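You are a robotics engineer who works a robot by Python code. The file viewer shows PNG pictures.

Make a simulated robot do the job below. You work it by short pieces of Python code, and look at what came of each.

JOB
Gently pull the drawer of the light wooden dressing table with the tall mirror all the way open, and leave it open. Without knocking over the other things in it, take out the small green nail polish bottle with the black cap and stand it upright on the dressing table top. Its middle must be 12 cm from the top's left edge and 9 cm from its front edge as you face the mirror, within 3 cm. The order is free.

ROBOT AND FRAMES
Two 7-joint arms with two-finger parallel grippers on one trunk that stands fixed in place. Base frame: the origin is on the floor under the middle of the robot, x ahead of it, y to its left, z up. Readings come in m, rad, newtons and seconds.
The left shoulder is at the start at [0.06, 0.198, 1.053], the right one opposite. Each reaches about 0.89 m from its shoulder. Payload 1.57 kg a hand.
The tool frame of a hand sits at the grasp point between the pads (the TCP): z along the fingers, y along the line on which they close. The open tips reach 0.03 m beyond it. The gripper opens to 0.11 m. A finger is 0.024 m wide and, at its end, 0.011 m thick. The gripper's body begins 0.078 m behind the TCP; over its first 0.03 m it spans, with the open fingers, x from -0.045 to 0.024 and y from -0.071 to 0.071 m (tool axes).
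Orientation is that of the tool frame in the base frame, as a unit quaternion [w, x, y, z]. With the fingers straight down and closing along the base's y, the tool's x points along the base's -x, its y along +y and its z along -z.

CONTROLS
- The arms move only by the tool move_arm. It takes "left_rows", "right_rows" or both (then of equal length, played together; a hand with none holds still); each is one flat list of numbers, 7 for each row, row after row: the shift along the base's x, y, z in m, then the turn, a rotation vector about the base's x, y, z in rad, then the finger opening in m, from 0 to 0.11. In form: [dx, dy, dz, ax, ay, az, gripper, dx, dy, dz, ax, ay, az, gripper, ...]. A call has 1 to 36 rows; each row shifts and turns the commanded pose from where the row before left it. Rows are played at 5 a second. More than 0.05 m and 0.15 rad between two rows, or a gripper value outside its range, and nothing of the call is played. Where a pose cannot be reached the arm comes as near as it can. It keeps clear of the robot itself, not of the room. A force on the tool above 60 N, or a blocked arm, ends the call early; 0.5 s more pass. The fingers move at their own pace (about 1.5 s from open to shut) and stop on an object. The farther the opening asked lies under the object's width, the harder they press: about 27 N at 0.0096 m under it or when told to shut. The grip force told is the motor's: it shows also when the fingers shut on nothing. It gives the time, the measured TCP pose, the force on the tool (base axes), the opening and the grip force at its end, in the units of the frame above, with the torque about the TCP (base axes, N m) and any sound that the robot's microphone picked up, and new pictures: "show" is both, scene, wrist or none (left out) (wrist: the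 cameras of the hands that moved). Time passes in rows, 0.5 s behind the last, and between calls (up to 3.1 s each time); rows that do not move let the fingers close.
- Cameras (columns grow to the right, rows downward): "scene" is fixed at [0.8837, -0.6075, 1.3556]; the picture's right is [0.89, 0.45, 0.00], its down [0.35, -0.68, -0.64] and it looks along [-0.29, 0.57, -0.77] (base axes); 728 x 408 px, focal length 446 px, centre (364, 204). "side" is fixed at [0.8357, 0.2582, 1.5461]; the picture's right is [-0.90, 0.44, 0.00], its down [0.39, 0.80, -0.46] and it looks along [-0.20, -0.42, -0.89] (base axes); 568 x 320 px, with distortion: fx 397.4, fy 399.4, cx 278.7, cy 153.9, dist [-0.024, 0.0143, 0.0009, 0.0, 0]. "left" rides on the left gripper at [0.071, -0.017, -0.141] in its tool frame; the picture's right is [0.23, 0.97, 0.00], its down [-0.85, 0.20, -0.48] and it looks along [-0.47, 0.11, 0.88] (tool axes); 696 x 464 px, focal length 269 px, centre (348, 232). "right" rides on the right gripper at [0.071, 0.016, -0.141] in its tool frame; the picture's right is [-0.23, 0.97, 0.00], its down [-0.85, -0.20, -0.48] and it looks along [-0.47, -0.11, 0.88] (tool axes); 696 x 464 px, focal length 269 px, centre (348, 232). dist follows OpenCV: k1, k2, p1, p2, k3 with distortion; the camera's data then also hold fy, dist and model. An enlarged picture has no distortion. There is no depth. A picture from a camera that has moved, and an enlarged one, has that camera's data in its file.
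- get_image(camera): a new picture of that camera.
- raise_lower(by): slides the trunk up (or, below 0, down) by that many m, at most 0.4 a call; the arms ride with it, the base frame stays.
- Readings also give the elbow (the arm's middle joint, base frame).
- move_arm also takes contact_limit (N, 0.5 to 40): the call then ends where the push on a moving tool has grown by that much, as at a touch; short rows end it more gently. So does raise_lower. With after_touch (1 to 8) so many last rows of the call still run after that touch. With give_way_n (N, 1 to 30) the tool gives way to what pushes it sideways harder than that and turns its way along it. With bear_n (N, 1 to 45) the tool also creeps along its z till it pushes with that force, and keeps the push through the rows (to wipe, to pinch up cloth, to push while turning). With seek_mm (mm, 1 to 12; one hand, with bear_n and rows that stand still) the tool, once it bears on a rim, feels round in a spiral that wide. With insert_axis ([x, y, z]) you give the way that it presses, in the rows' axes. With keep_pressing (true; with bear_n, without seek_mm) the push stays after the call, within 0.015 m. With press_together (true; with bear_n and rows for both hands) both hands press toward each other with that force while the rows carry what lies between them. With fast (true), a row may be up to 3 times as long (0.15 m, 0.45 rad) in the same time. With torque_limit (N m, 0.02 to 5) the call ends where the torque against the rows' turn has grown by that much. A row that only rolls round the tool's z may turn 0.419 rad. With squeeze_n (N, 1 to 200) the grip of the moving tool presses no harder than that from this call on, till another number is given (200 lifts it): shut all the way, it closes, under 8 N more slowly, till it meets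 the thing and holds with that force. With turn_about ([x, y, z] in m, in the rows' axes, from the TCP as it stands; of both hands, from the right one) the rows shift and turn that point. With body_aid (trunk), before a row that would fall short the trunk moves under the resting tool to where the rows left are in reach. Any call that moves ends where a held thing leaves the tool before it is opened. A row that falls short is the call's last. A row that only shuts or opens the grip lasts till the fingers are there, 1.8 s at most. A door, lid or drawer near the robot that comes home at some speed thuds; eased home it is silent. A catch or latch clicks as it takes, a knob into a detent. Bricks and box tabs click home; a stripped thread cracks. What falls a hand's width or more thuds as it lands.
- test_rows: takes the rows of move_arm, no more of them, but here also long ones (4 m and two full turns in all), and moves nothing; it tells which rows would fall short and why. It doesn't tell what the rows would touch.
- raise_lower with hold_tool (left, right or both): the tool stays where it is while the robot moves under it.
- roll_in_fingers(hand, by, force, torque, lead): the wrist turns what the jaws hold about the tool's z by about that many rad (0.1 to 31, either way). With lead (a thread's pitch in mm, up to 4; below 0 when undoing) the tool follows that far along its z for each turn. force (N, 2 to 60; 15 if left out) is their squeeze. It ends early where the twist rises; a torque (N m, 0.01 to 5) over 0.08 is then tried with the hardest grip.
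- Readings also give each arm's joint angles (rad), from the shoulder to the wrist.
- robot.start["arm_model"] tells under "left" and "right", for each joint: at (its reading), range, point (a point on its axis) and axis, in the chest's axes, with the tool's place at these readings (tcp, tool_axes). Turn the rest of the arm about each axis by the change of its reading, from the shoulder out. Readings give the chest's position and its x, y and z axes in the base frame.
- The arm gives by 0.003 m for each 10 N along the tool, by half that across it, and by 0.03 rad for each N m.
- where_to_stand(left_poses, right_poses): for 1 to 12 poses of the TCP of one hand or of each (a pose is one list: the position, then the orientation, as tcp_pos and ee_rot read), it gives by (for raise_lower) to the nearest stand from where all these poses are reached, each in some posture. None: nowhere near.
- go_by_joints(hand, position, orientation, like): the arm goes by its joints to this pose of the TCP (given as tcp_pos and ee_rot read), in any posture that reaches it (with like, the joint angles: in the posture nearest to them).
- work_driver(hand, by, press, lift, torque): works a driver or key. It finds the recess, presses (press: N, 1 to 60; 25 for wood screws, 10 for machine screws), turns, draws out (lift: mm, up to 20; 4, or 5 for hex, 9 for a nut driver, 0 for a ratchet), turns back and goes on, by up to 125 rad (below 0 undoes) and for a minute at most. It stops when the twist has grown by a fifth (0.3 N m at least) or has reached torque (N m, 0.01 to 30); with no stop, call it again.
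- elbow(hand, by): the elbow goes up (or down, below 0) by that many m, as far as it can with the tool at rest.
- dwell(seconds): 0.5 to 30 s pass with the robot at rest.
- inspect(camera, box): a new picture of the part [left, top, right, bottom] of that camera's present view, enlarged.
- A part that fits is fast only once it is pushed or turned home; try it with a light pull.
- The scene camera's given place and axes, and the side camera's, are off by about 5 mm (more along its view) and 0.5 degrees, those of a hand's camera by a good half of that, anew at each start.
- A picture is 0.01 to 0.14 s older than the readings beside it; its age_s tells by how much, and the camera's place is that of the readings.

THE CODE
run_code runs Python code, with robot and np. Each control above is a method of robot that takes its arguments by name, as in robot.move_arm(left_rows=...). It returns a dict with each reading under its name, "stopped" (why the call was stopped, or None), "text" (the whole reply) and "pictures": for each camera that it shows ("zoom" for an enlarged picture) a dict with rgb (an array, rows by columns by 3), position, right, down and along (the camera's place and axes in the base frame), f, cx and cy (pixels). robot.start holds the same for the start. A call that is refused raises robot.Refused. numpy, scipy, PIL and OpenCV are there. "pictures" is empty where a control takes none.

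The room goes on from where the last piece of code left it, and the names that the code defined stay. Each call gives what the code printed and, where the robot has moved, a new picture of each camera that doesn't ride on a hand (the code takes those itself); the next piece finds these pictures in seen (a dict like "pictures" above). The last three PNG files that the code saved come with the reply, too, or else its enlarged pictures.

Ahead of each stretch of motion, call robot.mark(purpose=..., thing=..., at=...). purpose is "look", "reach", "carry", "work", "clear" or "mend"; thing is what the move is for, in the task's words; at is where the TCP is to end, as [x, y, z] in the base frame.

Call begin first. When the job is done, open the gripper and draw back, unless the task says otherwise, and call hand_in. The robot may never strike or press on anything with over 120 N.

Request:
begin()

```text
The code runs in /workdir/runs/start0.
clock: 0.0
left_tcp_pos: [0.5116, 0.2244, 0.833]
left_ee_rot: [-0.001, 0.0, 1.0, 0.0]
left_force: [-0.4, 1.0, 0.4]
left_ft_torque: [0.0, 0.01, 0.01]
left_grip_width: 0.1102
left_finger_force: 0.0
left_joint angles: [0.033, 0.541, -0.003, 1.824, -0.483, 0.824, 0.304]
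left_elbow: [0.2485, 0.2915, 1.2836]
right_tcp_pos: [0.454, -0.249, 0.9234]
right_ee_rot: [-0.001, 0.0, 1.0, 0.0]
right_force: [-0.1, 0.0, -0.3]
right_ft_torque: [0.01, 0.02, 0.01]
right_grip_width: 0.1099
right_finger_force: 0.0
right_joint angles: [0.112, 0.216, 0.099, 1.984, -0.45, 0.986, 0.246]
right_elbow: [0.1608, -0.3054, 1.3242]
trunk travel left (down, up): [-0.501, 0.089]
chest position: [0.0018, -0.0006, 1.0527]
chest axes: [[1.0, 0.0, -0.0017], [0.0, 1.0, 0.0001], [0.0017, -0.0001, 1.0]]
at 0 s; pictures: scene, side
```

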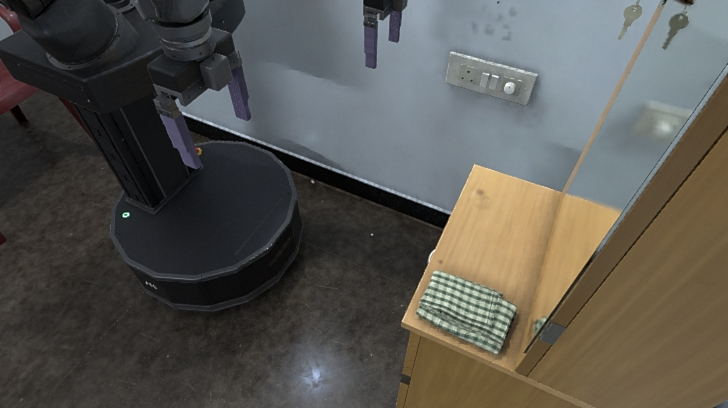

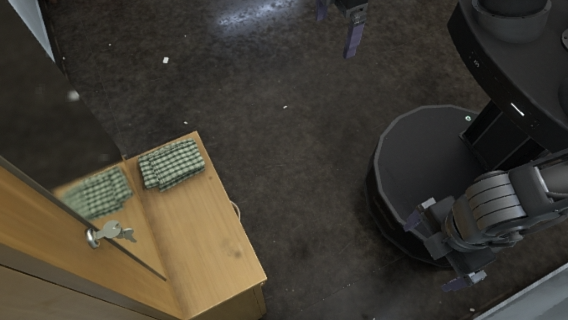

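```python
from PIL import Image
import cv2
print(robot.start.keys())
for k,v in robot.start['pictures'].items():
    print(k,{a:b for a,b in v.items() if a!='rgb'})
P={}
for c in ['left','right','scene','side']:
    r=robot.get_image(camera=c)
    P[c]=r['pictures'][c]
    print(c,{a:b for a,b in P[c].items() if a!='rgb'})
def save(p,name,s=1):
    im=Image.fromarray(np.asarray(p['rgb']).astype(np.uint8))
    if s!=1: im=im.resize((int(im.width*s),int(im.height*s)),Image.LANCZOS)
    im.save(name)
save(P['left'],'l.png',1.5);save(P['right'],'r.png',1.5)
print(robot.start['arm_model'])
```

```text
dict_keys(['stopped', 'text', 'clock', 'left_tcp_pos', 'left_ee_rot', 'left_force', 'left_ft_torque', 'left_grip_width', 'left_finger_force', 'left_joint angles', 'left_elbow', 'right_tcp_pos', 'right_ee_rot', 'right_force', 'right_ft_torque', 'right_grip_width', 'right_finger_force', 'right_joint angles', 'right_elbow', 'trunk travel left (down, up)', 'chest position', 'chest axes', 'pictures', 'arm_model'])
scene {'position': array([ 0.8837, -0.6075,  1.3556]), 'right': array([0.891 , 0.4539, 0.    ]), 'down': array([ 0.3479, -0.6828, -0.6425]), 'along': array([-0.2916,  0.5724, -0.7663]), 'f': 446.3, 'cx': 364.0, 'cy': 204.0, 'age_s': 0.031}
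right {'position': array([ 0.3832, -0.2325,  1.0638]), 'right': array([ 2.269e-01,  9.740e-01, -7.000e-04]), 'down': array([ 0.8562, -0.1992,  0.4766]), 'along': array([ 0.4641, -0.1086, -0.8791]), 'f': 269.4, 'cx': 348.0, 'cy': 232.0, 'age_s': 0.04}
left {'position': array([0.442 , 0.2078, 0.9727]), 'right': array([-2.276e-01,  9.738e-01,  3.000e-04]), 'down': array([0.8554, 0.1998, 0.4778]), 'along': array([ 0.4652,  0.109 , -0.8784]), 'f': 269.4, 'cx': 348.0, 'cy': 232.0, 'age_s': 0.033}
side {'position': array([0.8357, 0.2582, 1.5461]), 'right': array([-0.8982,  0.4396,  0.    ]), 'down': array([ 0.3895,  0.796 , -0.4634]), 'along': array([-0.2037, -0.4162, -0.8862]), 'f': 397.4, 'cx': 278.7, 'cy': 153.9, 'fy': 399.4, 'dist': array([-0.024 ,  0.0143,  0.0009,  0.    ,  0.    ]), 'model': 'radial', 'age_s': 0.039}
left {'position': array([0.442 , 0.2078, 0.9727]), 'right': array([-2.276e-01,  9.738e-01,  3.000e-04]), 'down': array([0.8554, 0.1998, 0.4778]), 'along': array([ 0.4652,  0.109 , -0.8784]), 'f': 269.4, 'cx': 348.0, 'cy': 232.0, 'age_s': 0.033}
right {'position': array([ 0.3832, -0.2325,  1.0638]), 'right': array([ 2.269e-01,  9.740e-01, -7.000e-04]), 'down': array([ 0.8562, -0.1992,  0.4766]), 'along': array([ 0.4641, -0.1086, -0.8791]), 'f': 269.4, 'cx': 348.0, 'cy': 232.0, 'age_s': 0.04}
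scene {'position': array([ 0.8837, -0.6075,  1.3556]), 'right': array([0.891 , 0.4539, 0.    ]), 'down': array([ 0.3479, -0.6828, -0.6425]), 'along': array([-0.2916,  0.5724, -0.7663]), 'f': 446.3, 'cx': 364.0, 'cy': 204.0, 'age_s': 0.031}
side {'position': array([0.8357, 0.2582, 1.5461]), 'right': array([-0.8982,  0.4396,  0.    ]), 'down': array([ 0.3895,  0.796 , -0.4634]), 'along': array([-0.2037, -0.4162, -0.8862]), 'f': 397.4, 'cx': 278.7, 'cy': 153.9, 'fy': 399.4, 'dist': array([-0.024 ,  0.0143,  0.0009,  0.    ,  0.    ]), 'model': 'radial', 'age_s': 0.039}
{'left': {'at': [0.03316, 0.5414, -0.00436, 1.82352, -0.48293, 0.82327, 0.30281], 'range': [[-2.25147, 2.25147], [-1.46608, 2.05949], [-2.56563, 2.56563], [0.03491, 2.56563], [-2.86234, 2.86234], [-1.41372, 1.41372], [-3.00197, 3.00197]], 'point': [[0.0584, 0.1435, -0.1502], [0.0582, 0.1985, 0.0003], [0.1056, 0.2271, 0.0743], [0.2473, 0.2887, 0.2289], [0.3482, 0.2747, 0.1797], [0.508, 0.2249, 0.0253], [0.5082, 0.2249, -0.0447]], 'axis': [[-0.0016, 0.343, 0.9394], [-0.0326, 0.9388, -0.3428], [-0.5136, -0.31, -0.8001], [-0.0362, 0.9395, -0.3407], [-0.7017, 0.2189, 0.6781], [0.2983, 0.9545, 0.0006], [-0.0025, 0.0001, 1.0]], 'slides': [False, False, False, False, False, False, False], 'tcp': [0.5086, 0.2249, -0.2177], 'tool_axes': [[-1.0, 0.0, -0.0025], [0.0, 1.0, -0.0001], [0.0025, -0.0001, -1.0]]}, 'right': {'at': [0.11083, 0.21572, 0.10036, 1.98479, -0.45012, 0.98594, 0.24644], 'range': [[-2.25147, 2.25147], [-1.46608, 2.05949], [-2.56563, 2.56563], [0.03491, 2.56563], [-2.86234, 2.86234], [-1.41372, 1.41372], [-3.00197, 3.00197]], 'point': [[0.0584, -0.1434, -0.1502], [0.0582, -0.1983, 0.0004], [0.0777, -0.2314, 0.0844], [0.1585, -0.306, 0.2734], [0.2664, -0.295, 0.2415], [0.4509, -0.2486, 0.1162], [0.4511, -0.2486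, 0.0462]], 'axis': [[0.0016, 0.3428, -0.9394], [0.1101, 0.9336, 0.3409], [0.2111, -0.3571, 0.9099], [0.0122, 0.9318, 0.3629], [0.81, 0.2036, -0.5501], [-0.2441, 0.9698, -0.0004], [0.0024, 0.0001, -1.0]], 'slides': [False, False, False, False, False, False, False], 'tcp': [0.4515, -0.2486, -0.1268], 'tool_axes': [[-1.0, -0.0001, -0.0024], [-0.0001, 1.0, 0.0001], [0.0024, 0.0001, -1.0]]}}
at 0 s; pictures: l.png, r.png
```

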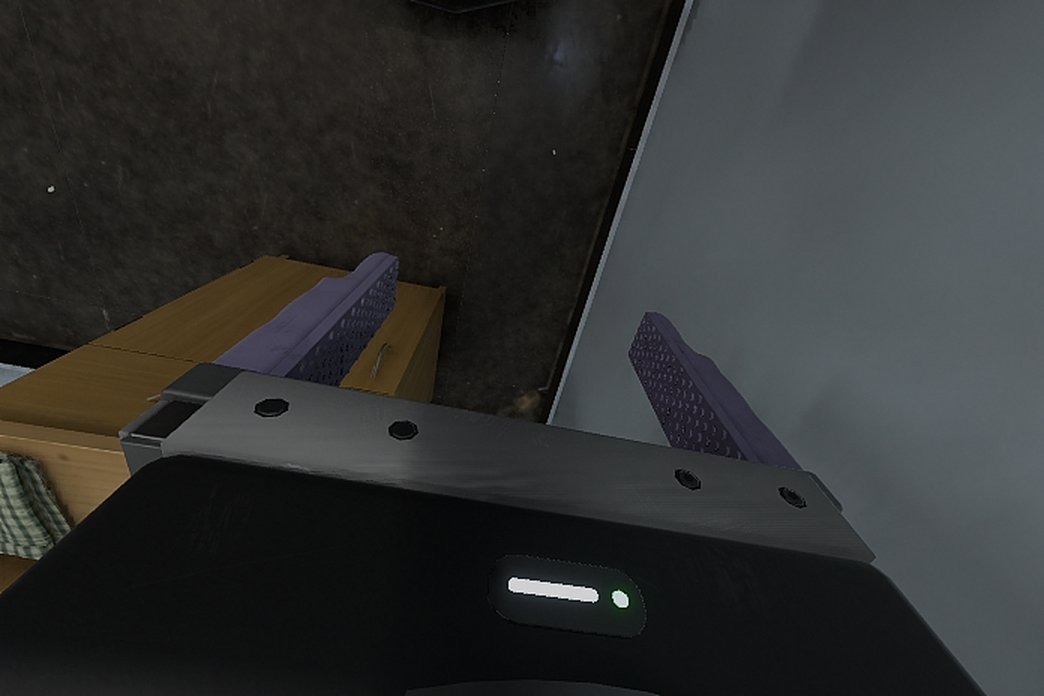

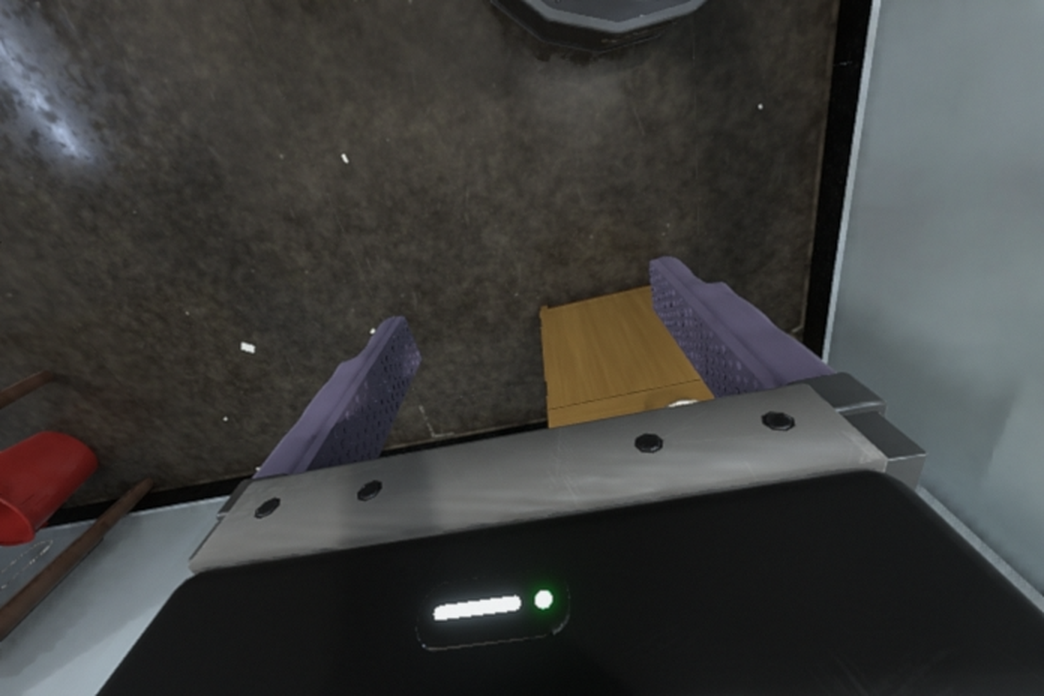

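```python
Z={}
def zoom(cam,box,name=None):
    r=robot.inspect(camera=cam,box=box)
    p=r['pictures']['zoom']
    if name: save(p,name)
    print(cam,box,p['rgb'].shape,{a:b for a,b in p.items() if a!='rgb'})
    return p
Z['sc1']=zoom('scene',[380,140,660,408],'a.png')
Z['si1']=zoom('side',[110,110,320,320],'b.png')
Z['l1']=zoom('left',[0,150,320,390],'c.png')
```

```text
scene [380, 140, 660, 408] (408, 728, 3) {'position': array([ 0.8837, -0.6075,  1.3556]), 'right': array([0.891 , 0.4539, 0.    ]), 'down': array([ 0.3479, -0.6828, -0.6425]), 'along': array([-0.2916,  0.5724, -0.7663]), 'f': 679.4, 'cx': 173.9, 'cy': 97.4, 'age_s': 0.031}
side [110, 110, 320, 320] (319, 568, 3) {'position': array([0.8357, 0.2582, 1.5461]), 'right': array([-0.8982,  0.4396,  0.    ]), 'down': array([ 0.3895,  0.796 , -0.4634]), 'along': array([-0.2037, -0.4162, -0.8862]), 'f': 603.7, 'cx': 381.4, 'cy': 66.6, 'age_s': 0.039}
left [0, 150, 320, 390] (464, 696, 3) {'position': array([0.442 , 0.2078, 0.9727]), 'right': array([-2.276e-01,  9.738e-01,  3.000e-04]), 'down': array([0.8554, 0.1998, 0.4778]), 'along': array([ 0.4652,  0.109 , -0.8784]), 'f': 520.8, 'cx': 672.8, 'cy': 158.5, 'age_s': 0.033}
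at 0 s; pictures: a.png, b.png, c.png
```

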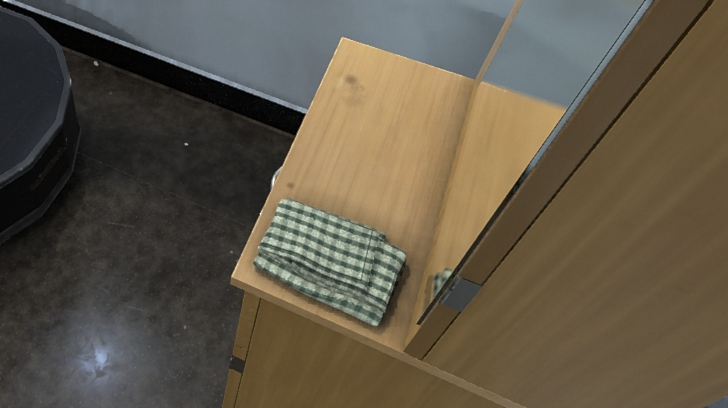

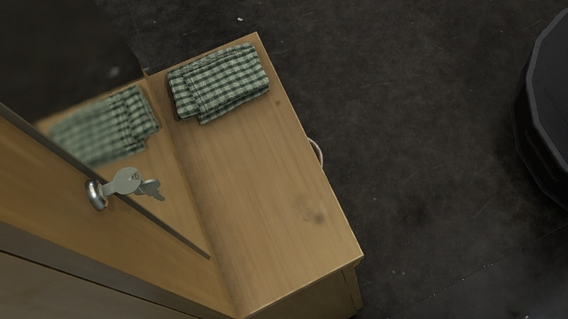

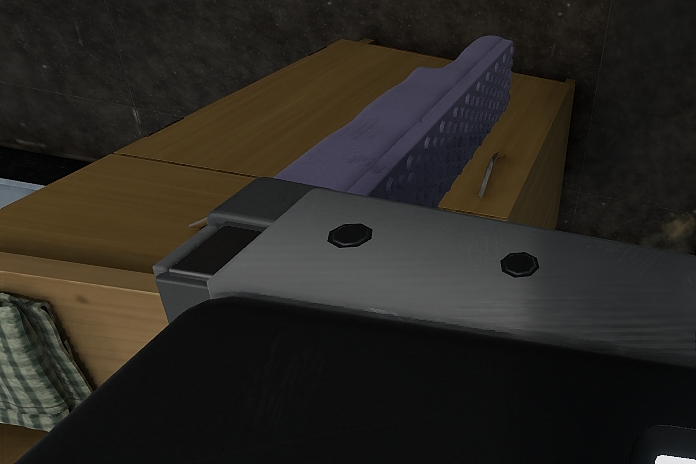

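```python
def ray(p,u,v):
    if 'dist' in p:
        K=np.array([[p['f'],0,p['cx']],[0,p['fy'],p['cy']],[0,0,1]])
        x,y=cv2.undistortPoints(np.array([[[u,v]]],float),K,np.array(p['dist']))[0,0]
    else:
        x=(u-p['cx'])/p['f'];y=(v-p['cy'])/p['f']
    d=x*p['right']+y*p['down']+p['along']
    return np.array(p['position']),d/np.linalg.norm(d)
def tri(*obs):
    A=np.zeros((3,3));b=np.zeros(3);rs=[ray(*o) for o in obs]
    for o,d in rs:
        M=np.eye(3)-np.outer(d,d);A+=M;b+=M@o
    X=np.linalg.solve(A,b)
    return X.round(4),[round(float(np.linalg.norm(np.cross(X-o,d))),4) for o,d in rs]
def onz(p,u,v,z):
    o,d=ray(p,u,v);return (o+d*(z-o[2])/d[2]).round(4)
def onplane(p,u,v,pt,n):
    o,d=ray(p,u,v);return (o+d*np.dot(np.array(pt)-o,n)/np.dot(d,n)).round(4)
def proj(p,X):
    d=np.array(X)-p['position'];z=d@p['along']
    return np.array([p['cx']+p['f']*(d@p['right'])/z,p['cy']+p.get('fy',p['f'])*(d@p['down'])/z]).round(1)
print('FL',tri((Z['sc1'],343,37.5),(Z['si1'],363,255)))
print('FR',tri((Z['sc1'],231,277),(Z['si1'],256,32)))
print('knot',tri((Z['sc1'],290,185),(Z['si1'],278,103)))
print('knot2',tri((Z['sc1'],351,79),(Z['si1'],320,217)))
Z['sc2']=zoom('scene',[380,225,500,292],'a.png')
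Z['si2']=zoom('side',[190,185,285,238],'b.png')
Z['r2']=zoom('right',[350,185,510,295],'c.png')
```

```text
FL (array([0.7886, 0.1054, 0.6771]), [0.001, 0.001])
FR (array([ 0.795 , -0.298 ,  0.6819]), [0.0011, 0.0011])
knot (array([ 0.8097, -0.1614,  0.6815]), [0.001, 0.001])
knot2 (array([0.8221, 0.0314, 0.681 ]), [0.0004, 0.0004])
scene [380, 225, 500, 292] (408, 728, 3) {'position': array([ 0.8837, -0.6075,  1.3556]), 'right': array([0.891 , 0.4539, 0.    ]), 'down': array([ 0.3479, -0.6828, -0.6425]), 'along': array([-0.2916,  0.5724, -0.7663]), 'f': 2707.3, 'cx': -97.1, 'cy': -126.6, 'age_s': 0.031}
side [190, 185, 285, 238] (319, 568, 3) {'position': array([0.8357, 0.2582, 1.5461]), 'right': array([-0.8982,  0.4396,  0.    ]), 'down': array([ 0.3895,  0.796 , -0.4634]), 'along': array([-0.2037, -0.4162, -0.8862]), 'f': 2372.2, 'cx': 530.3, 'cy': -182.9, 'age_s': 0.039}
right [350, 185, 510, 295] (464, 696, 3) {'position': array([ 0.3832, -0.2325,  1.0638]), 'right': array([ 2.269e-01,  9.740e-01, -7.000e-04]), 'down': array([ 0.8562, -0.1992,  0.4766]), 'along': array([ 0.4641, -0.1086, -0.8791]), 'f': 1136.4, 'cx': 2.1, 'cy': 198.3, 'age_s': 0.04}
at 0 s; pictures: a.png, b.png, c.png
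```

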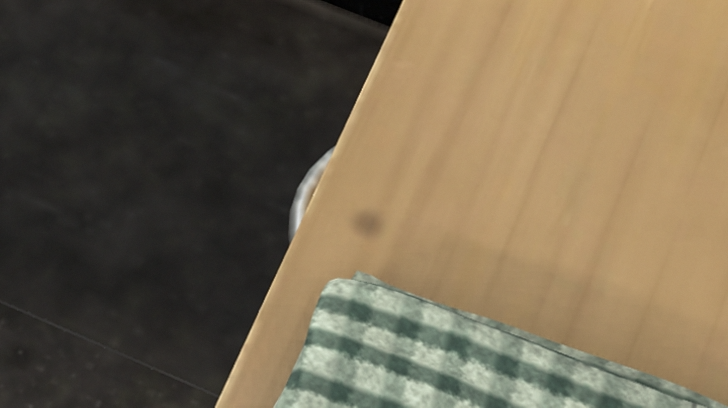

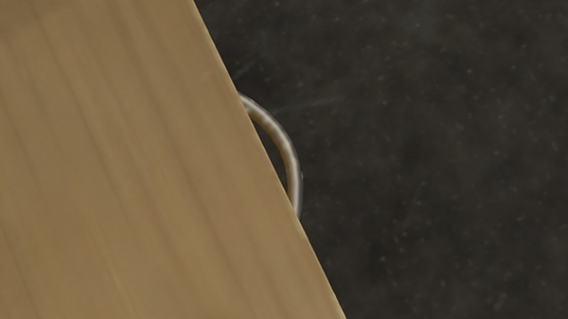

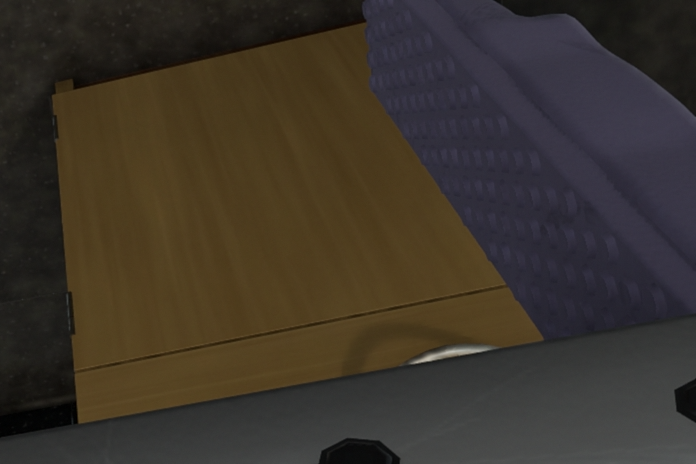

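```python
print('apex',tri((Z['sc2'],303,190),(Z['si2'],284,146)))
print('apex3',tri((Z['sc2'],303,190),(Z['si2'],284,146),(Z['r2'],455,351)))
for z in (0.57,0.58,0.59,0.6,0.61):
    print(z)
    print(' side',[onz(Z['si2'],u,v,z)[:2].tolist() for u,v in [(245,103),(267,122),(284,146),(294,177),(295,205)]])
    print(' scene',[onz(Z['sc2'],u,v,z)[:2].tolist() for u,v in [(330,158),(312,177),(300,200),(294,228)]])
    print(' right',[onz(Z['r2'],u,v,z)[:2].tolist() for u,v in [(415,362),(440,353),(465,350),(488,350)]])
    print(' left',[onz(Z['l1'],u,v,z)[:2].tolist() for u,v in [(190,225),(205,221)]])
print('back', onz(Z['si1'],243,318,0.68),onz(Z['si1'],147,75,0.68),onz(Z['sc1'],404,350,0.68),onz(Z['sc1'],474,79,0.68))
print('seam',onplane(Z['r2'],76,372,[0.8,0,0],[1,0,0]),onplane(Z['r2'],506,286,[0.8,0,0],[1,0,0]),onplane(Z['l1'],112,154,[0.8,0,0],[1,0,0]),onplane(Z['l1'],255,177,[0.8,0,0],[1,0,0]))
print('seam corner',tri((Z['r2'],76,372),(Z['l1'],112,154)))
print('bottom corner',tri((Z['r2'],55,94),(Z['l1'],340,40)))
print('door handle',onplane(Z['l1'],497,156,[0.8,0,0],[1,0,0]),onplane(Z['l1'],482,198,[0.8,0,0],[1,0,0]))
print('wall',onz(P['scene'],300,176,0),onz(P['scene'],440,226,0), onz(P['right'],555,20,0), onz(P['right'],537,200,0))
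print('key',tri((P['scene'],632,14),(P['side'],111,229)))
```

```text
apex (array([ 0.7768, -0.0965,  0.5874]), [0.002, 0.002])
apex3 (array([ 0.7758, -0.092 ,  0.5873]), [0.0039, 0.0051, 0.0073])
0.57
 side [[0.7852, -0.1284], [0.78, -0.1161], [0.7777, -0.1028], [0.7794, -0.088], [0.784, -0.0763]]
 scene [[0.7759, -0.0684], [0.7732, -0.0786], [0.773, -0.0893], [0.7753, -0.1008]]
 right [[0.7912, -0.1006], [0.7882, -0.0872], [0.7893, -0.0742], [0.792, -0.0622]]
 left [[0.8288, -0.1706], [0.8207, -0.1559]]
0.58
 side [[0.7857, -0.1245], [0.7806, -0.1123], [0.7783, -0.0991], [0.78, -0.0844], [0.7846, -0.0729]]
 scene [[0.7772, -0.0752], [0.7746, -0.0853], [0.7744, -0.0959], [0.7767, -0.1072]]
 right [[0.783, -0.1032], [0.78, -0.0902], [0.781, -0.0774], [0.7838, -0.0657]]
 left [[0.8192, -0.1612], [0.8113, -0.1468]]
0.59
 side [[0.7862, -0.1205], [0.7812, -0.1084], [0.7789, -0.0954], [0.7806, -0.0809], [0.7851, -0.0694]]
 scene [[0.7786, -0.0821], [0.776, -0.0921], [0.7758, -0.1025], [0.7781, -0.1137]]
 right [[0.7747, -0.1059], [0.7718, -0.0931], [0.7728, -0.0806], [0.7755, -0.0691]]
 left [[0.8096, -0.1518], [0.8019, -0.1378]]
0.6
 side [[0.7868, -0.1165], [0.7817, -0.1046], [0.7795, -0.0917], [0.7812, -0.0773], [0.7856, -0.066]]
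 scene [[0.78, -0.089], [0.7774, -0.0988], [0.7772, -0.1091], [0.7795, -0.1201]]
 right [[0.7664, -0.1086], [0.7636, -0.0961], [0.7646, -0.0838], [0.7672, -0.0726]]
 left [[0.8, -0.1424], [0.7924, -0.1288]]
0.61
 side [[0.7873, -0.1126], [0.7823, -0.1008], [0.7801, -0.088], [0.7817, -0.0738], [0.7862, -0.0626]]
 scene [[0.7813, -0.0958], [0.7788, -0.1055], [0.7786, -0.1157], [0.7808, -0.1266]]
 right [[0.7582, -0.1113], [0.7554, -0.099], [0.7564, -0.087], [0.7589, -0.076]]
 left [[0.7904, -0.133], [0.783, -0.1197]]
back [0.9677 0.1093 0.68  ] [ 0.9817 -0.3005  0.68  ] [ 0.9775 -0.2901  0.68  ] [0.9672 0.1064 0.68  ]
seam [ 0.8    -0.2843  0.5126] [ 0.8   -0.029  0.507] [ 0.8    -0.2716  0.523 ] [ 0.8    -0.1433  0.5178]
seam corner (array([ 0.807 , -0.2847,  0.5089]), [0.0033, 0.0033])
bottom corner (array([ 0.7992, -0.2792,  0.1097]), [0.006, 0.006])
door handle [0.8    0.0609 0.3865] [0.8    0.0721 0.4812]
wall [0.0599 0.4198 0.    ] [0.6752 0.439  0.    ] [0.3532 0.4429 0.    ] [0.9759 0.4474 0.    ]
key (array([0.947 , 0.0409, 1.0765]), [0.0092, 0.0092])
at 0 s; pictures: none, as the robot has not moved
```

```python
from scipy.spatial.transform import Rotation as Rot, Slerp
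from scipy.optimize import least_squares
AM=robot.start['arm_model']
def q2R(q): return Rot.from_quat([q[1],q[2],q[3],q[0]]).as_matrix()
def R2q(R):
    q=Rot.from_matrix(R).as_quat();return [float(q[3]),float(q[0]),float(q[1]),float(q[2])]
def fk(hand,q,chest,cax=np.eye(3)):
    m=AM[hand];R=np.eye(3);t=np.zeros(3);pts=[]
    for i in range(7):
        p=np.array(m['point'][i]);a=np.array(m['axis'][i]);a=a/np.linalg.norm(a)
        pts.append(R@p+t)
        Ri=Rot.from_rotvec(a*(q[i]-m['at'][i])).as_matrix()
        t=R@(p-Ri@p)+t;R=R@Ri
    tcp=R@np.array(m['tcp'])+t
    T=R@np.array(m['tool_axes']).T
    C=np.array(cax).T
    return C@tcp+chest,C@T,[C@p+chest for p in pts]
S=robot.start
print(fk('right',S['right_joint angles'],np.array(S['chest position']),S['chest axes'])[:2])
def toolR(pitch,yaw,roll):
    # pitch: degrees below horizontal; yaw about base z; roll 0: closing level, camera underneath
    p,y=np.radians(pitch),np.radians(yaw)
    z=np.array([np.cos(p)*np.cos(y),np.cos(p)*np.sin(y),-np.sin(p)])
    yy=np.array([-np.sin(y),np.cos(y),0]);x=np.cross(yy,z)
    return np.stack([x,yy,z],1)@Rot.from_rotvec([0,0,np.radians(roll)]).as_matrix()
def longrow(p0,R0,p1,R1,g):
    return list(np.array(p1)-np.array(p0))+list(Rot.from_matrix(R1@R0.T).as_rotvec())+[g]
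p0=np.array(S['right_tcp_pos']);R0=q2R(S['right_ee_rot'])
for pitch in (15,25,35):
  for roll in (90,-90):
    R1=toolR(pitch,1,roll)
    rows=longrow(p0,R0,[0.70,-0.096,0.62],R1,0.04)+[0.062,0,-0.027,0,0,0,0.04]+[-0.05,0,0,0,0,0,0.04]*7
    r=robot.test_rows(right_rows=[float(x) for x in rows])
    print(pitch,roll,R1[:,0].round(2),r['text'])
for pitch in (25,30,35,40,45):
    for roll in (0,180):
        print(pitch,roll,robot.where_to_stand(right_poses=[[0.87,-0.015,0.745]+R2q(toolR(pitch,12.7,roll))])['text'])
```

```text
(array([ 0.4531152 , -0.25016934,  0.92488368]), array([[-1.00000220e+00,  2.05351085e-03,  2.05325568e-04],
       [ 2.05344636e-03,  9.99997906e-01,  1.20309407e-05],
       [-2.05290434e-04,  1.26925694e-05, -1.00000431e+00]]))
15 90 [-0.02  1.   -0.  ] every row is in reach
15 -90 [ 0.02 -1.   -0.  ] right hand would fall short: row 9 (row 9: the arm would meet the robot's body; short by 0.038 m and 0.0 rad; another posture of the arm reaches the last pose; with body_aid the robot looks for a place from which the rows are in reach)
25 90 [-0.02  1.   -0.  ] every row is in reach
25 -90 [ 0.02 -1.   -0.  ] right hand would fall short: row 9 (row 9: the arm would meet the robot's body; short by 0.007 m and 0.0 rad; another posture of the arm reaches the last pose; with body_aid the robot looks for a place from which the rows are in reach)
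35 90 [-0.02  1.   -0.  ] every row is in reach
35 -90 [ 0.02 -1.   -0.  ] every row is in reach
25 0 by: -0.2
25 180 by: -0.2
30 0 by: None
30 180 by: None
35 0 by: None
35 180 by: None
40 0 by: None
40 180 by: None
45 0 by: None
45 180 by: None
at 0 s; pictures: scene, side
```

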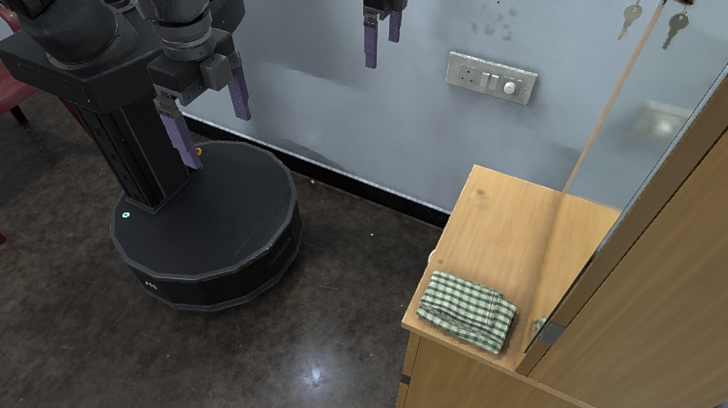

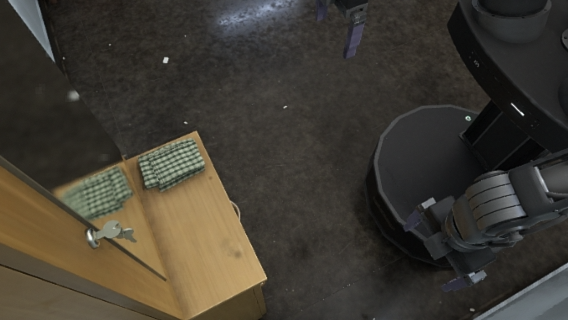

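```python
chest0=np.array(S['chest position'])
for e in (0.035,0.1,0.2,0.25,0.3,0.4,0.5):
    _,_,pts=fk('right',[0,1,0,e,0,0,0],chest0)
    print(e,np.linalg.norm(pts[5]-pts[1]).round(4))
def ik(hand,p,R,q0,chest,w=0.02):
    m=AM[hand];lo,hi=np.array(m['range']).T
    q0=np.clip(q0,lo+1e-4,hi-1e-4)
    def f(q):
        t,T,_=fk(hand,q,chest)
        return np.r_[(t-p)*10,Rot.from_matrix(T@R.T).as_rotvec()*2,w*(q-q0)]
    s=least_squares(f,q0,bounds=(lo,hi))
    return s.x,np.linalg.norm(s.fun[:3])/10,np.linalg.norm(s.fun[3:6])/2
for pitch in (25,30,33,36,40,45):
    z=1.053-0.243*np.sin(np.radians(pitch))
    for roll in (0,170):
        R1=toolR(pitch,12.7,roll)
        Rm=toolR(60,12.7,roll/2)
        rows=longrow(p0,R0,[0.6,-0.1,0.9],Rm,0.04)+longrow([0.6,-0.1,0.9],Rm,[0.8,-0.03,z],R1,0.04)+longrow([0.8,-0.03,z],R1,[0.87,-0.015,z],R1,0.04)
        print(pitch,roll,robot.test_rows(right_rows=[float(x) for x in rows])['text'])
```

```text
0.035 0.6442
0.1 0.6458
0.2 0.647
0.25 0.647
0.3 0.6466
0.4 0.6445
0.5 0.6409
25 0 every row is in reach
25 170 every row is in reach
30 0 every row is in reach
30 170 every row is in reach
33 0 every row is in reach
33 170 every row is in reach
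36 0 every row is in reach
36 170 every row is in reach
40 0 every row is in reach
40 170 every row is in reach
45 0 right hand would fall short: row 3 (row 3: the arm is stretched; short by 0.011 m and 0.0 rad; no clear posture reaches the last pose from here; with body_aid the robot looks for a place from which the rows are in reach)
45 170 right hand would fall short: row 3 (row 3: the arm is stretched; short by 0.013 m and 0.0 rad; no clear posture reaches the last pose from here; with body_aid the robot looks for a place from which the rows are in reach)
at 0 s; pictures: scene, side
```

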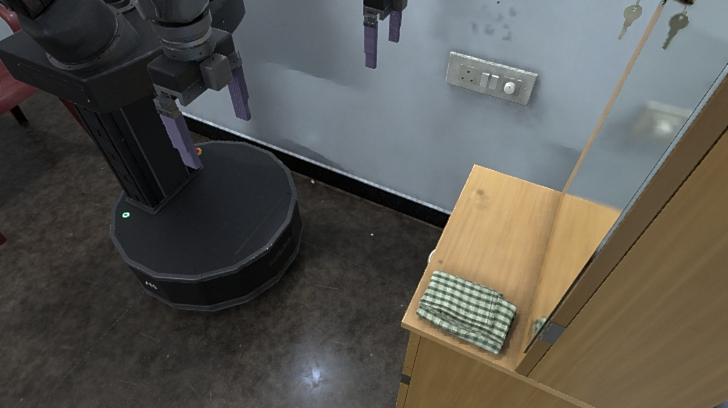

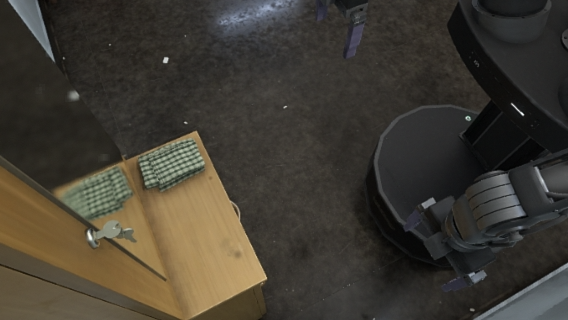

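```python
from scipy.interpolate import CubicSpline, PchipInterpolator
CMD={'right':[np.array(S['right_tcp_pos']),q2R(S['right_ee_rot']),0.11],'left':[np.array(S['left_tcp_pos']),q2R(S['left_ee_rot']),0.11]}
def plan(hand,wps,vmax=0.04,wmax=0.125,nmin=2,start=None):
    st=start or CMD[hand]
    W=[st]+[[np.array(w[0],float),w[1],w[2]] for w in wps]
    seg=[max(np.linalg.norm(b[0]-a[0])/vmax,Rot.from_matrix(b[1]@a[1].T).magnitude()/wmax,1e-3) for a,b in zip(W,W[1:])]
    T=np.r_[0,np.cumsum(seg)]
    pos=PchipInterpolator(T,np.array([w[0] for w in W]));sl=Slerp(T,Rot.from_matrix([w[1] for w in W]))
    n=max(nmin,int(np.ceil(T[-1]))+2)
    while True:
        v=np.minimum(1,np.minimum(np.arange(1,n+1),np.arange(n,0,-1))/3.0)
        s=np.clip(np.r_[0,np.cumsum(v)]/v.sum()*T[-1],0,T[-1])
        ps=pos(s);Rs=sl(s);gs=np.interp(s,T,[w[2] for w in W])
        dp=np.diff(ps,axis=0);dr=(Rs[1:]*Rs[:-1].inv()).as_rotvec()
        if np.linalg.norm(dp,axis=1).max()<0.049 and np.linalg.norm(dr,axis=1).max()<0.148: break
        n+=1
    rows=np.c_[dp,dr,gs[1:]]
    return [float(x) for x in rows.ravel()],W[-1],ps,Rs
def go(hand,wps,vmax=0.04,wmax=0.125,nmin=2,**kw):
    rows,end,_,_=plan(hand,wps,vmax,wmax,nmin)
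    r=robot.move_arm(**{hand+'_rows':rows},**kw)
    CMD[hand]=list(end) if not r['stopped'] else [np.array(r[hand+'_tcp_pos']),q2R(r[hand+'_ee_rot']),end[2]]
    print(len(rows)//7,'rows');print(r['text']);return r
H=np.array([0.777,-0.095,0.586]);RH=toolR(20,1,90)
pre=H-0.085*RH[:,2]
rows,_,ps,_=plan('right',[(pre,RH,0.04)])
t=robot.test_rows(right_rows=rows)['text'];print(t)
assert 'every row' in t
robot.mark(purpose='reach',thing='drawer handle of the dressing table',at=[float(x) for x in H-0.014*RH[:,2]])
r=go('right',[(pre,RH,0.04)],show='wrist')
W1=r['pictures']['right'];save(W1,'a.png',1.5)
print(proj(W1,H)*1.5)
```

```text
every row is in reach
18 rows
clock: 4.7
left_tcp_pos: [0.5116, 0.2241, 0.8332]
left_ee_rot: [-0.001, 0.0, 1.0, 0.0]
left_force: [-0.6, 0.8, -0.2]
left_ft_torque: [0.01, 0.01, 0.01]
left_grip_width: 0.1102
left_finger_force: 0.1
left_joint angles: [0.031, 0.539, -0.003, 1.824, -0.482, 0.824, 0.304]
left_elbow: [0.2469, 0.2878, 1.2786]
right_tcp_pos: [0.6965, -0.0973, 0.6151]
right_ee_rot: [0.403, 0.575, 0.585, 0.406]
right_force: [0.7, -0.1, 0.3]
right_ft_torque: [0.01, 0.01, 0.02]
right_grip_width: 0.0414
right_finger_force: 0.1
right_joint angles: [0.33, 1.632, 0.304, 1.354, -0.134, -1.033, 0.899]
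right_elbow: [0.3522, -0.267, 0.9724]
right joints allow a turn about the tool's z of: [2.793, -5.236]
trunk travel left (down, up): [-0.501, 0.089]
chest position: [0.0022, -0.0002, 1.0527]
chest axes: [[1.0, 0.0, -0.0022], [0.0, 1.0, -0.0003], [0.0022, 0.0003, 1.0]]
[519.3  270.45]
at 5 s; pictures: scene, side, a.png
```

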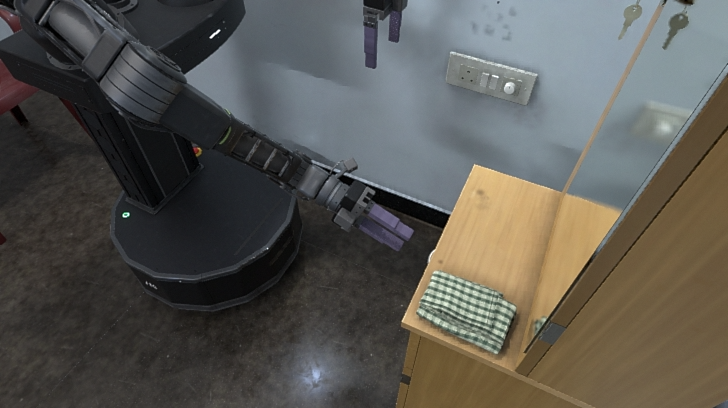

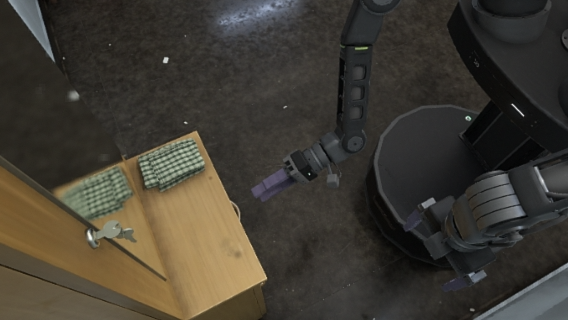

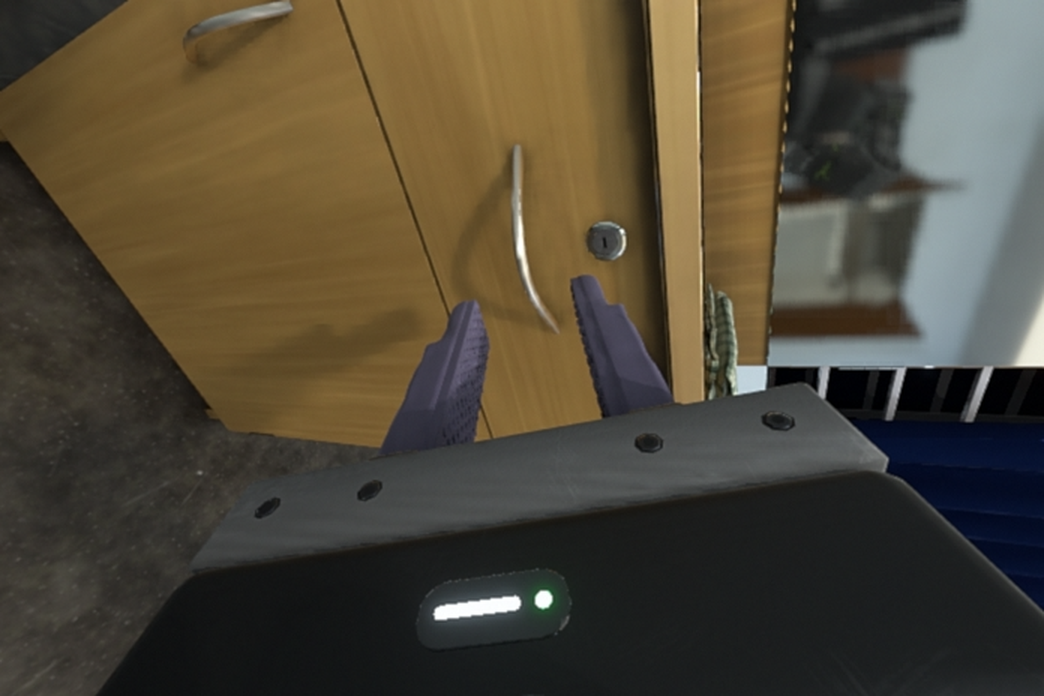

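```python
for x in (0.80,0.805,0.81):
    print(x,[onplane(W1,u/1.5,v/1.5,[x,-0.095,0],[1,0.017,0]).tolist() for u,v in [(517,146),(557,332),(607,241),(337,0),(445,305),(492,437),(198,60)]])
print([onplane(W1,u/1.5,v/1.5,[0.777,-0.095,0],[1,0.017,0]).tolist() for u,v in [(519,240),(523,268),(530,290)]])
print('top edge',[onplane(W1,u/1.5,v/1.5,[0.792,-0.095,0],[1,0.017,0]).tolist() for u,v in [(697,0),(703,400),(647,0),(673,400)]])
# seam from the two right-hand views
def line_from(pa,a1,a2,pb,b1,b2):
    o,d1=ray(pa,*a1);_,d2=ray(pa,*a2);n=np.cross(d1,d2)
    return onplane(pb,*b1,o,n),onplane(pb,*b2,o,n)
print('top front edge',line_from(W1,(697/1.5,0),(703/1.5,400/1.5),Z['si1'],(363,255),(256,32)),line_from(W1,(697/1.5,0),(703/1.5,400/1.5),Z['sc1'],(343,37.5),(231,277)))
print('seam',line_from(W1,(337/1.5,0),(492/1.5,437/1.5),Z['r2'],(76,372),(506,286)),line_from(W1,(337/1.5,0),(492/1.5,437/1.5),Z['l1'],(112,154),(255,177)))
Z['h']=zoom('right',[290,80,440,240],'a.png')
Z['sc3']=zoom('scene',[340,200,460,280],'b.png')
Z['si3']=zoom('side',[220,165,320,225],'c.png')
tcp=np.array(r['right_tcp_pos']);Rt=q2R(r['right_ee_rot'])
for sx in (-1,1):
  for sy in (-1,1):
    X=tcp+Rt@np.array([sx*0.01,sy*0.026,0.03]);print(sx,sy,X.round(3),proj(Z['sc3'],X),proj(Z['si3'],X),proj(W1,X)*1.5)
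```

```text
0.8 [[0.7989, -0.0323, 0.5915], [0.8009, -0.1485, 0.5921], [0.7999, -0.0906, 0.6333], [0.7975, 0.0546, 0.5096], [0.8005, -0.1227, 0.511], [0.8027, -0.2511, 0.5124], [0.7974, 0.0586, 0.3906]]
0.805 [[0.8039, -0.0324, 0.5896], [0.806, -0.1512, 0.5902], [0.8049, -0.092, 0.6323], [0.8024, 0.0564, 0.5058], [0.8055, -0.1248, 0.5073], [0.8077, -0.2559, 0.5087], [0.8024, 0.0604, 0.3842]]
0.81 [[0.8089, -0.0326, 0.5877], [0.811, -0.1538, 0.5883], [0.81, -0.0933, 0.6313], [0.8074, 0.0582, 0.5021], [0.8105, -0.1269, 0.5036], [0.8128, -0.2608, 0.505], [0.8073, 0.0623, 0.3779]]
[[0.7767, -0.0776, 0.5902], [0.777, -0.0938, 0.5886], [0.7772, -0.1076, 0.5898]]
top edge [[0.7903, 0.0035, 0.6822], [0.7937, -0.1969, 0.682], [0.7902, 0.0089, 0.6635], [0.7937, -0.1976, 0.6642]]
top front edge (array([0.7898, 0.1064, 0.6823]), array([ 0.796 , -0.2979,  0.6819])) (array([0.7883, 0.0999, 0.6823]), array([ 0.7939, -0.298 ,  0.6819]))
seam (array([ 0.7959, -0.2837,  0.5181]), array([ 0.7958, -0.0311,  0.5127])) (array([ 0.8152, -0.292 ,  0.5039]), array([ 0.8106, -0.1537,  0.5043]))
right [290, 80, 440, 240] (464, 696, 3) {'position': array([ 0.5694, -0.0273,  0.6805]), 'right': array([ 0.3382, -0.2177,  0.9155]), 'down': array([-0.5056, -0.8625, -0.0183]), 'along': array([ 0.7937, -0.4567, -0.4018]), 'f': 781.3, 'cx': 298.7, 'cy': 440.8, 'age_s': 0.027}
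scene [340, 200, 460, 280] (408, 728, 3) {'position': array([ 0.8837, -0.6075,  1.3556]), 'right': array([0.891 , 0.4539, 0.    ]), 'down': array([ 0.3479, -0.6828, -0.6425]), 'along': array([-0.2916,  0.5724, -0.7663]), 'f': 2276.0, 'cx': 180.4, 'cy': 20.4, 'age_s': 0.052}
side [220, 165, 320, 225] (319, 568, 3) {'position': array([0.8357, 0.2582, 1.5461]), 'right': array([-0.8982,  0.4396,  0.    ]), 'down': array([ 0.3895,  0.796 , -0.4634]), 'along': array([-0.2037, -0.4162, -0.8862]), 'f': 2120.7, 'cx': 330.5, 'cy': -58.8, 'age_s': 0.027}
-1 -1 [ 0.716 -0.107  0.58 ] [370.2 260.5] [221.7 167.1] [470.1 341.1]
-1 1 [ 0.734 -0.107  0.629] [420.9 206.8] [182.3 145.1] [577.8  318.45]
1 -1 [ 0.716 -0.087  0.58 ] [389.2 224.5] [239.6 201.7] [457.5  303.15]
1 1 [ 0.733 -0.087  0.629] [440.1 169.7] [200.7 181.2] [570.45 278.1 ]
at 5 s; pictures: a.png, b.png, c.png
```

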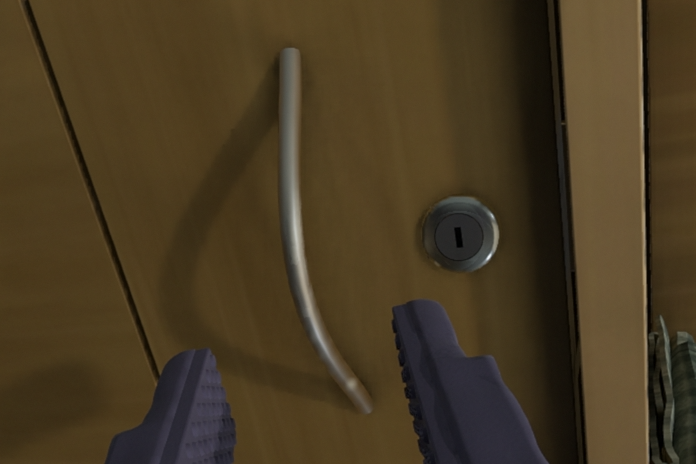

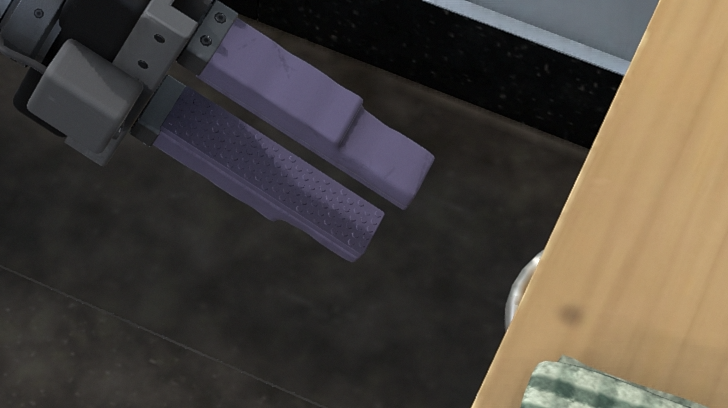

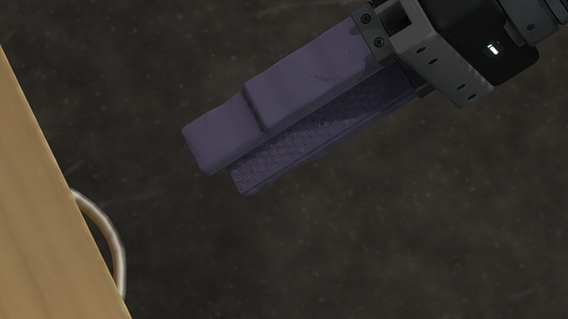

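```python
H=np.array([0.779,-0.093,0.588])
G=H-0.0145*RH[:,2]
robot.mark(purpose='reach',thing='drawer handle of the dressing table',at=[float(x) for x in G])
r=go('right',[(G,RH,0.028)],vmax=0.015,contact_limit=6)
if not r['stopped']:
    r=robot.move_arm(right_rows=[0,0,0,0,0,0,0.0]*2,show='wrist');CMD['right'][2]=0.0
    print(r['text']);save(r['pictures']['right'],'a.png',1.5)
```

```text
7 rows
clock: 8.1
left_tcp_pos: [0.5116, 0.2242, 0.8332]
left_ee_rot: [-0.001, 0.0, 1.0, 0.0]
left_force: [-0.2, 0.0, -0.1]
left_ft_torque: [0.01, -0.02, -0.01]
left_grip_width: 0.1102
left_finger_force: 0.1
left_joint angles: [0.031, 0.539, -0.003, 1.826, -0.483, 0.824, 0.304]
left_elbow: [0.2469, 0.2878, 1.2786]
right_tcp_pos: [0.7646, -0.0938, 0.5951]
right_ee_rot: [0.405, 0.575, 0.582, 0.409]
right_force: [0.4, -0.6, 0.3]
right_ft_torque: [0.03, 0.01, -0.01]
right_grip_width: 0.0291
right_finger_force: 0.0
right_joint angles: [0.246, 1.826, 0.321, 0.871, -0.143, -0.766, 0.935]
right_elbow: [0.3428, -0.2152, 0.9298]
right joints allow a turn about the tool's z of: [2.443, -4.887]
trunk travel left (down, up): [-0.501, 0.089]
chest position: [0.0028, 0.0007, 1.052]
chest axes: [[1.0, 0.0, -0.0023], [0.0, 1.0, -0.0003], [0.0023, 0.0003, 1.0]]
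clock: 9.4
left_tcp_pos: [0.5119, 0.2246, 0.833]
left_ee_rot: [-0.001, 0.0, 1.0, 0.0]
left_force: [-0.4, 0.3, 0.1]
left_mean force: [0.1, 0.0, -0.05]
left_ft_torque: [-0.01, -0.05, 0.04]
left_grip_width: 0.1102
left_finger_force: 0.0
left_joint angles: [0.033, 0.538, -0.003, 1.827, -0.483, 0.824, 0.304]
left_elbow: [0.2504, 0.2902, 1.2809]
right_tcp_pos: [0.7637, -0.0924, 0.59]
right_ee_rot: [0.401, 0.576, 0.586, 0.405]
right_force: [-2.4, -1.4, -5.4]
right_mean force: [-1.2, -0.68, -3.94]
right_ft_torque: [-0.11, 0.08, -0.07]
right_grip_width: 0.0075
right_finger_force: 26.6
right_joint angles: [0.248, 1.829, 0.319, 0.873, -0.138, -0.761, 0.932]
right_elbow: [0.3414, -0.2149, 0.9256]
right joints allow a turn about the tool's z of: [2.443, -4.887]
trunk travel left (down, up): [-0.501, 0.089]
chest position: [0.0028, 0.0, 1.0527]
chest axes: [[1.0, -0.0001, -0.0032], [0.0001, 1.0, -0.0002], [0.0032, 0.0002, 1.0]]
at 9 s; pictures: scene, side, a.png
```

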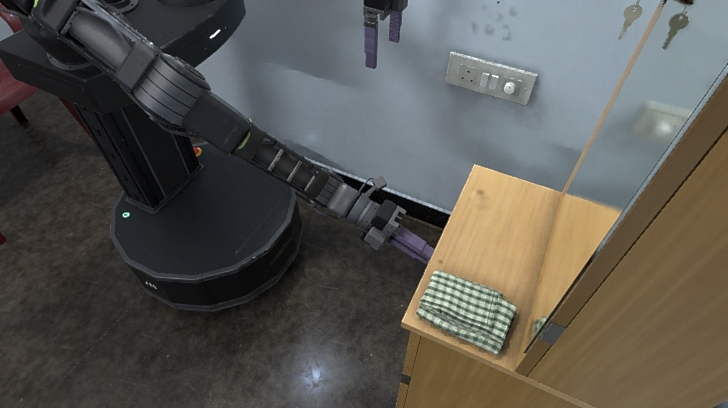

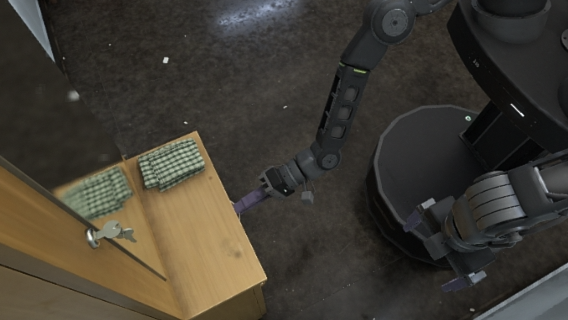

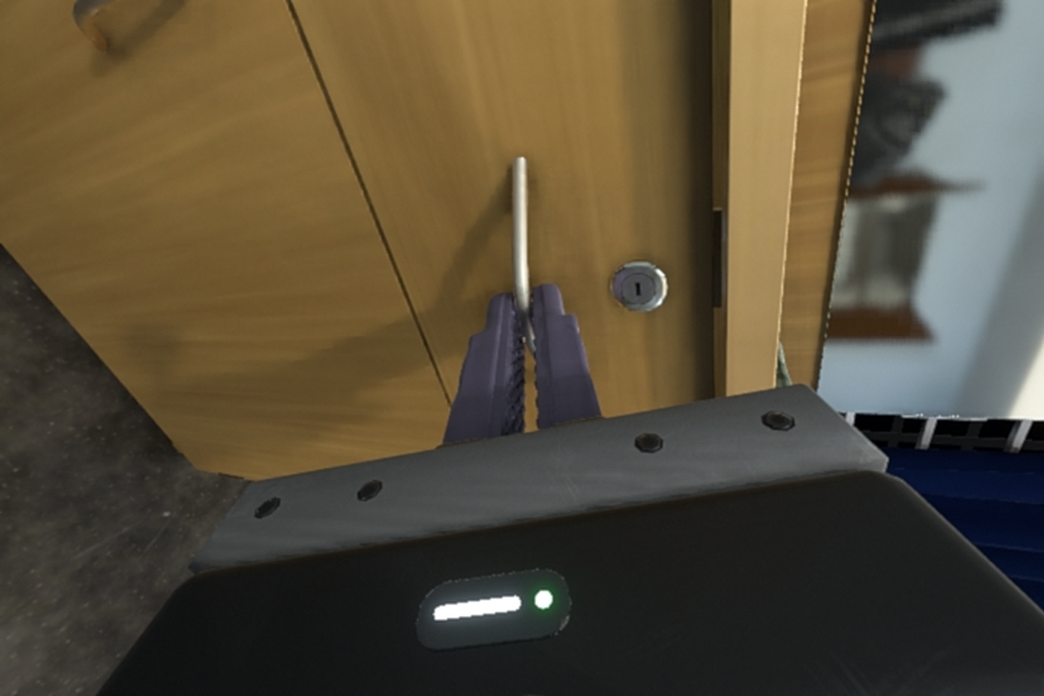

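```python
d=np.array([-1,-0.016,0]);d/=np.linalg.norm(d)
steps=[0.002,0.003,0.004]+[0.01]*32
rows=[]
for i,s in enumerate(steps):
    v=d*s+(np.array([0,0,-0.001]) if i<3 else 0)
    rows+=[float(x) for x in v]+[0,0,0,0.0]
print(robot.test_rows(right_rows=rows)['text'])
robot.mark(purpose='work',thing='drawer of the dressing table',at=[float(x) for x in G+d*0.28])
r=robot.move_arm(right_rows=rows,contact_limit=14,show='wrist')
print(r['text']);save(r['pictures']['right'],'a.png',1.5)
```

```text
every row is in reach
clock: 21.2
left_tcp_pos: [0.5117, 0.2244, 0.8326]
left_ee_rot: [-0.001, 0.0, 1.0, 0.0]
left_force: [-0.4, -0.1, -0.5]
left_ft_torque: [-0.02, 0.01, 0.0]
left_grip_width: 0.1102
left_finger_force: 0.2
left_joint angles: [0.033, 0.541, -0.005, 1.824, -0.482, 0.824, 0.302]
left_elbow: [0.2484, 0.2906, 1.2786]
right_tcp_pos: [0.5016, -0.0977, 0.589]
right_ee_rot: [0.402, 0.574, 0.586, 0.408]
right_force: [0.4, 4.1, -0.7]
right_ft_torque: [0.02, -0.01, 0.1]
right_grip_width: 0.0075
right_finger_force: 26.9
right_joint angles: [0.848, 1.789, 0.37, 1.852, -0.572, -1.407, 0.581]
right_elbow: [0.2622, -0.3628, 0.8867]
right joints allow a turn about the tool's z of: [2.793, -3.491]
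trunk travel left (down, up): [-0.5, 0.09]
chest position: [0.0019, 0.0, 1.0528]
chest axes: [[1.0, -0.0001, -0.0023], [0.0001, 1.0, -0.0002], [0.0023, 0.0002, 1.0]]
stopped in row 30 (right hand): the force on the tool changed by as much as was asked; the commanded pose now lies on the row's line, as far along as the tool got
at 21 s; pictures: scene, side, a.png
```

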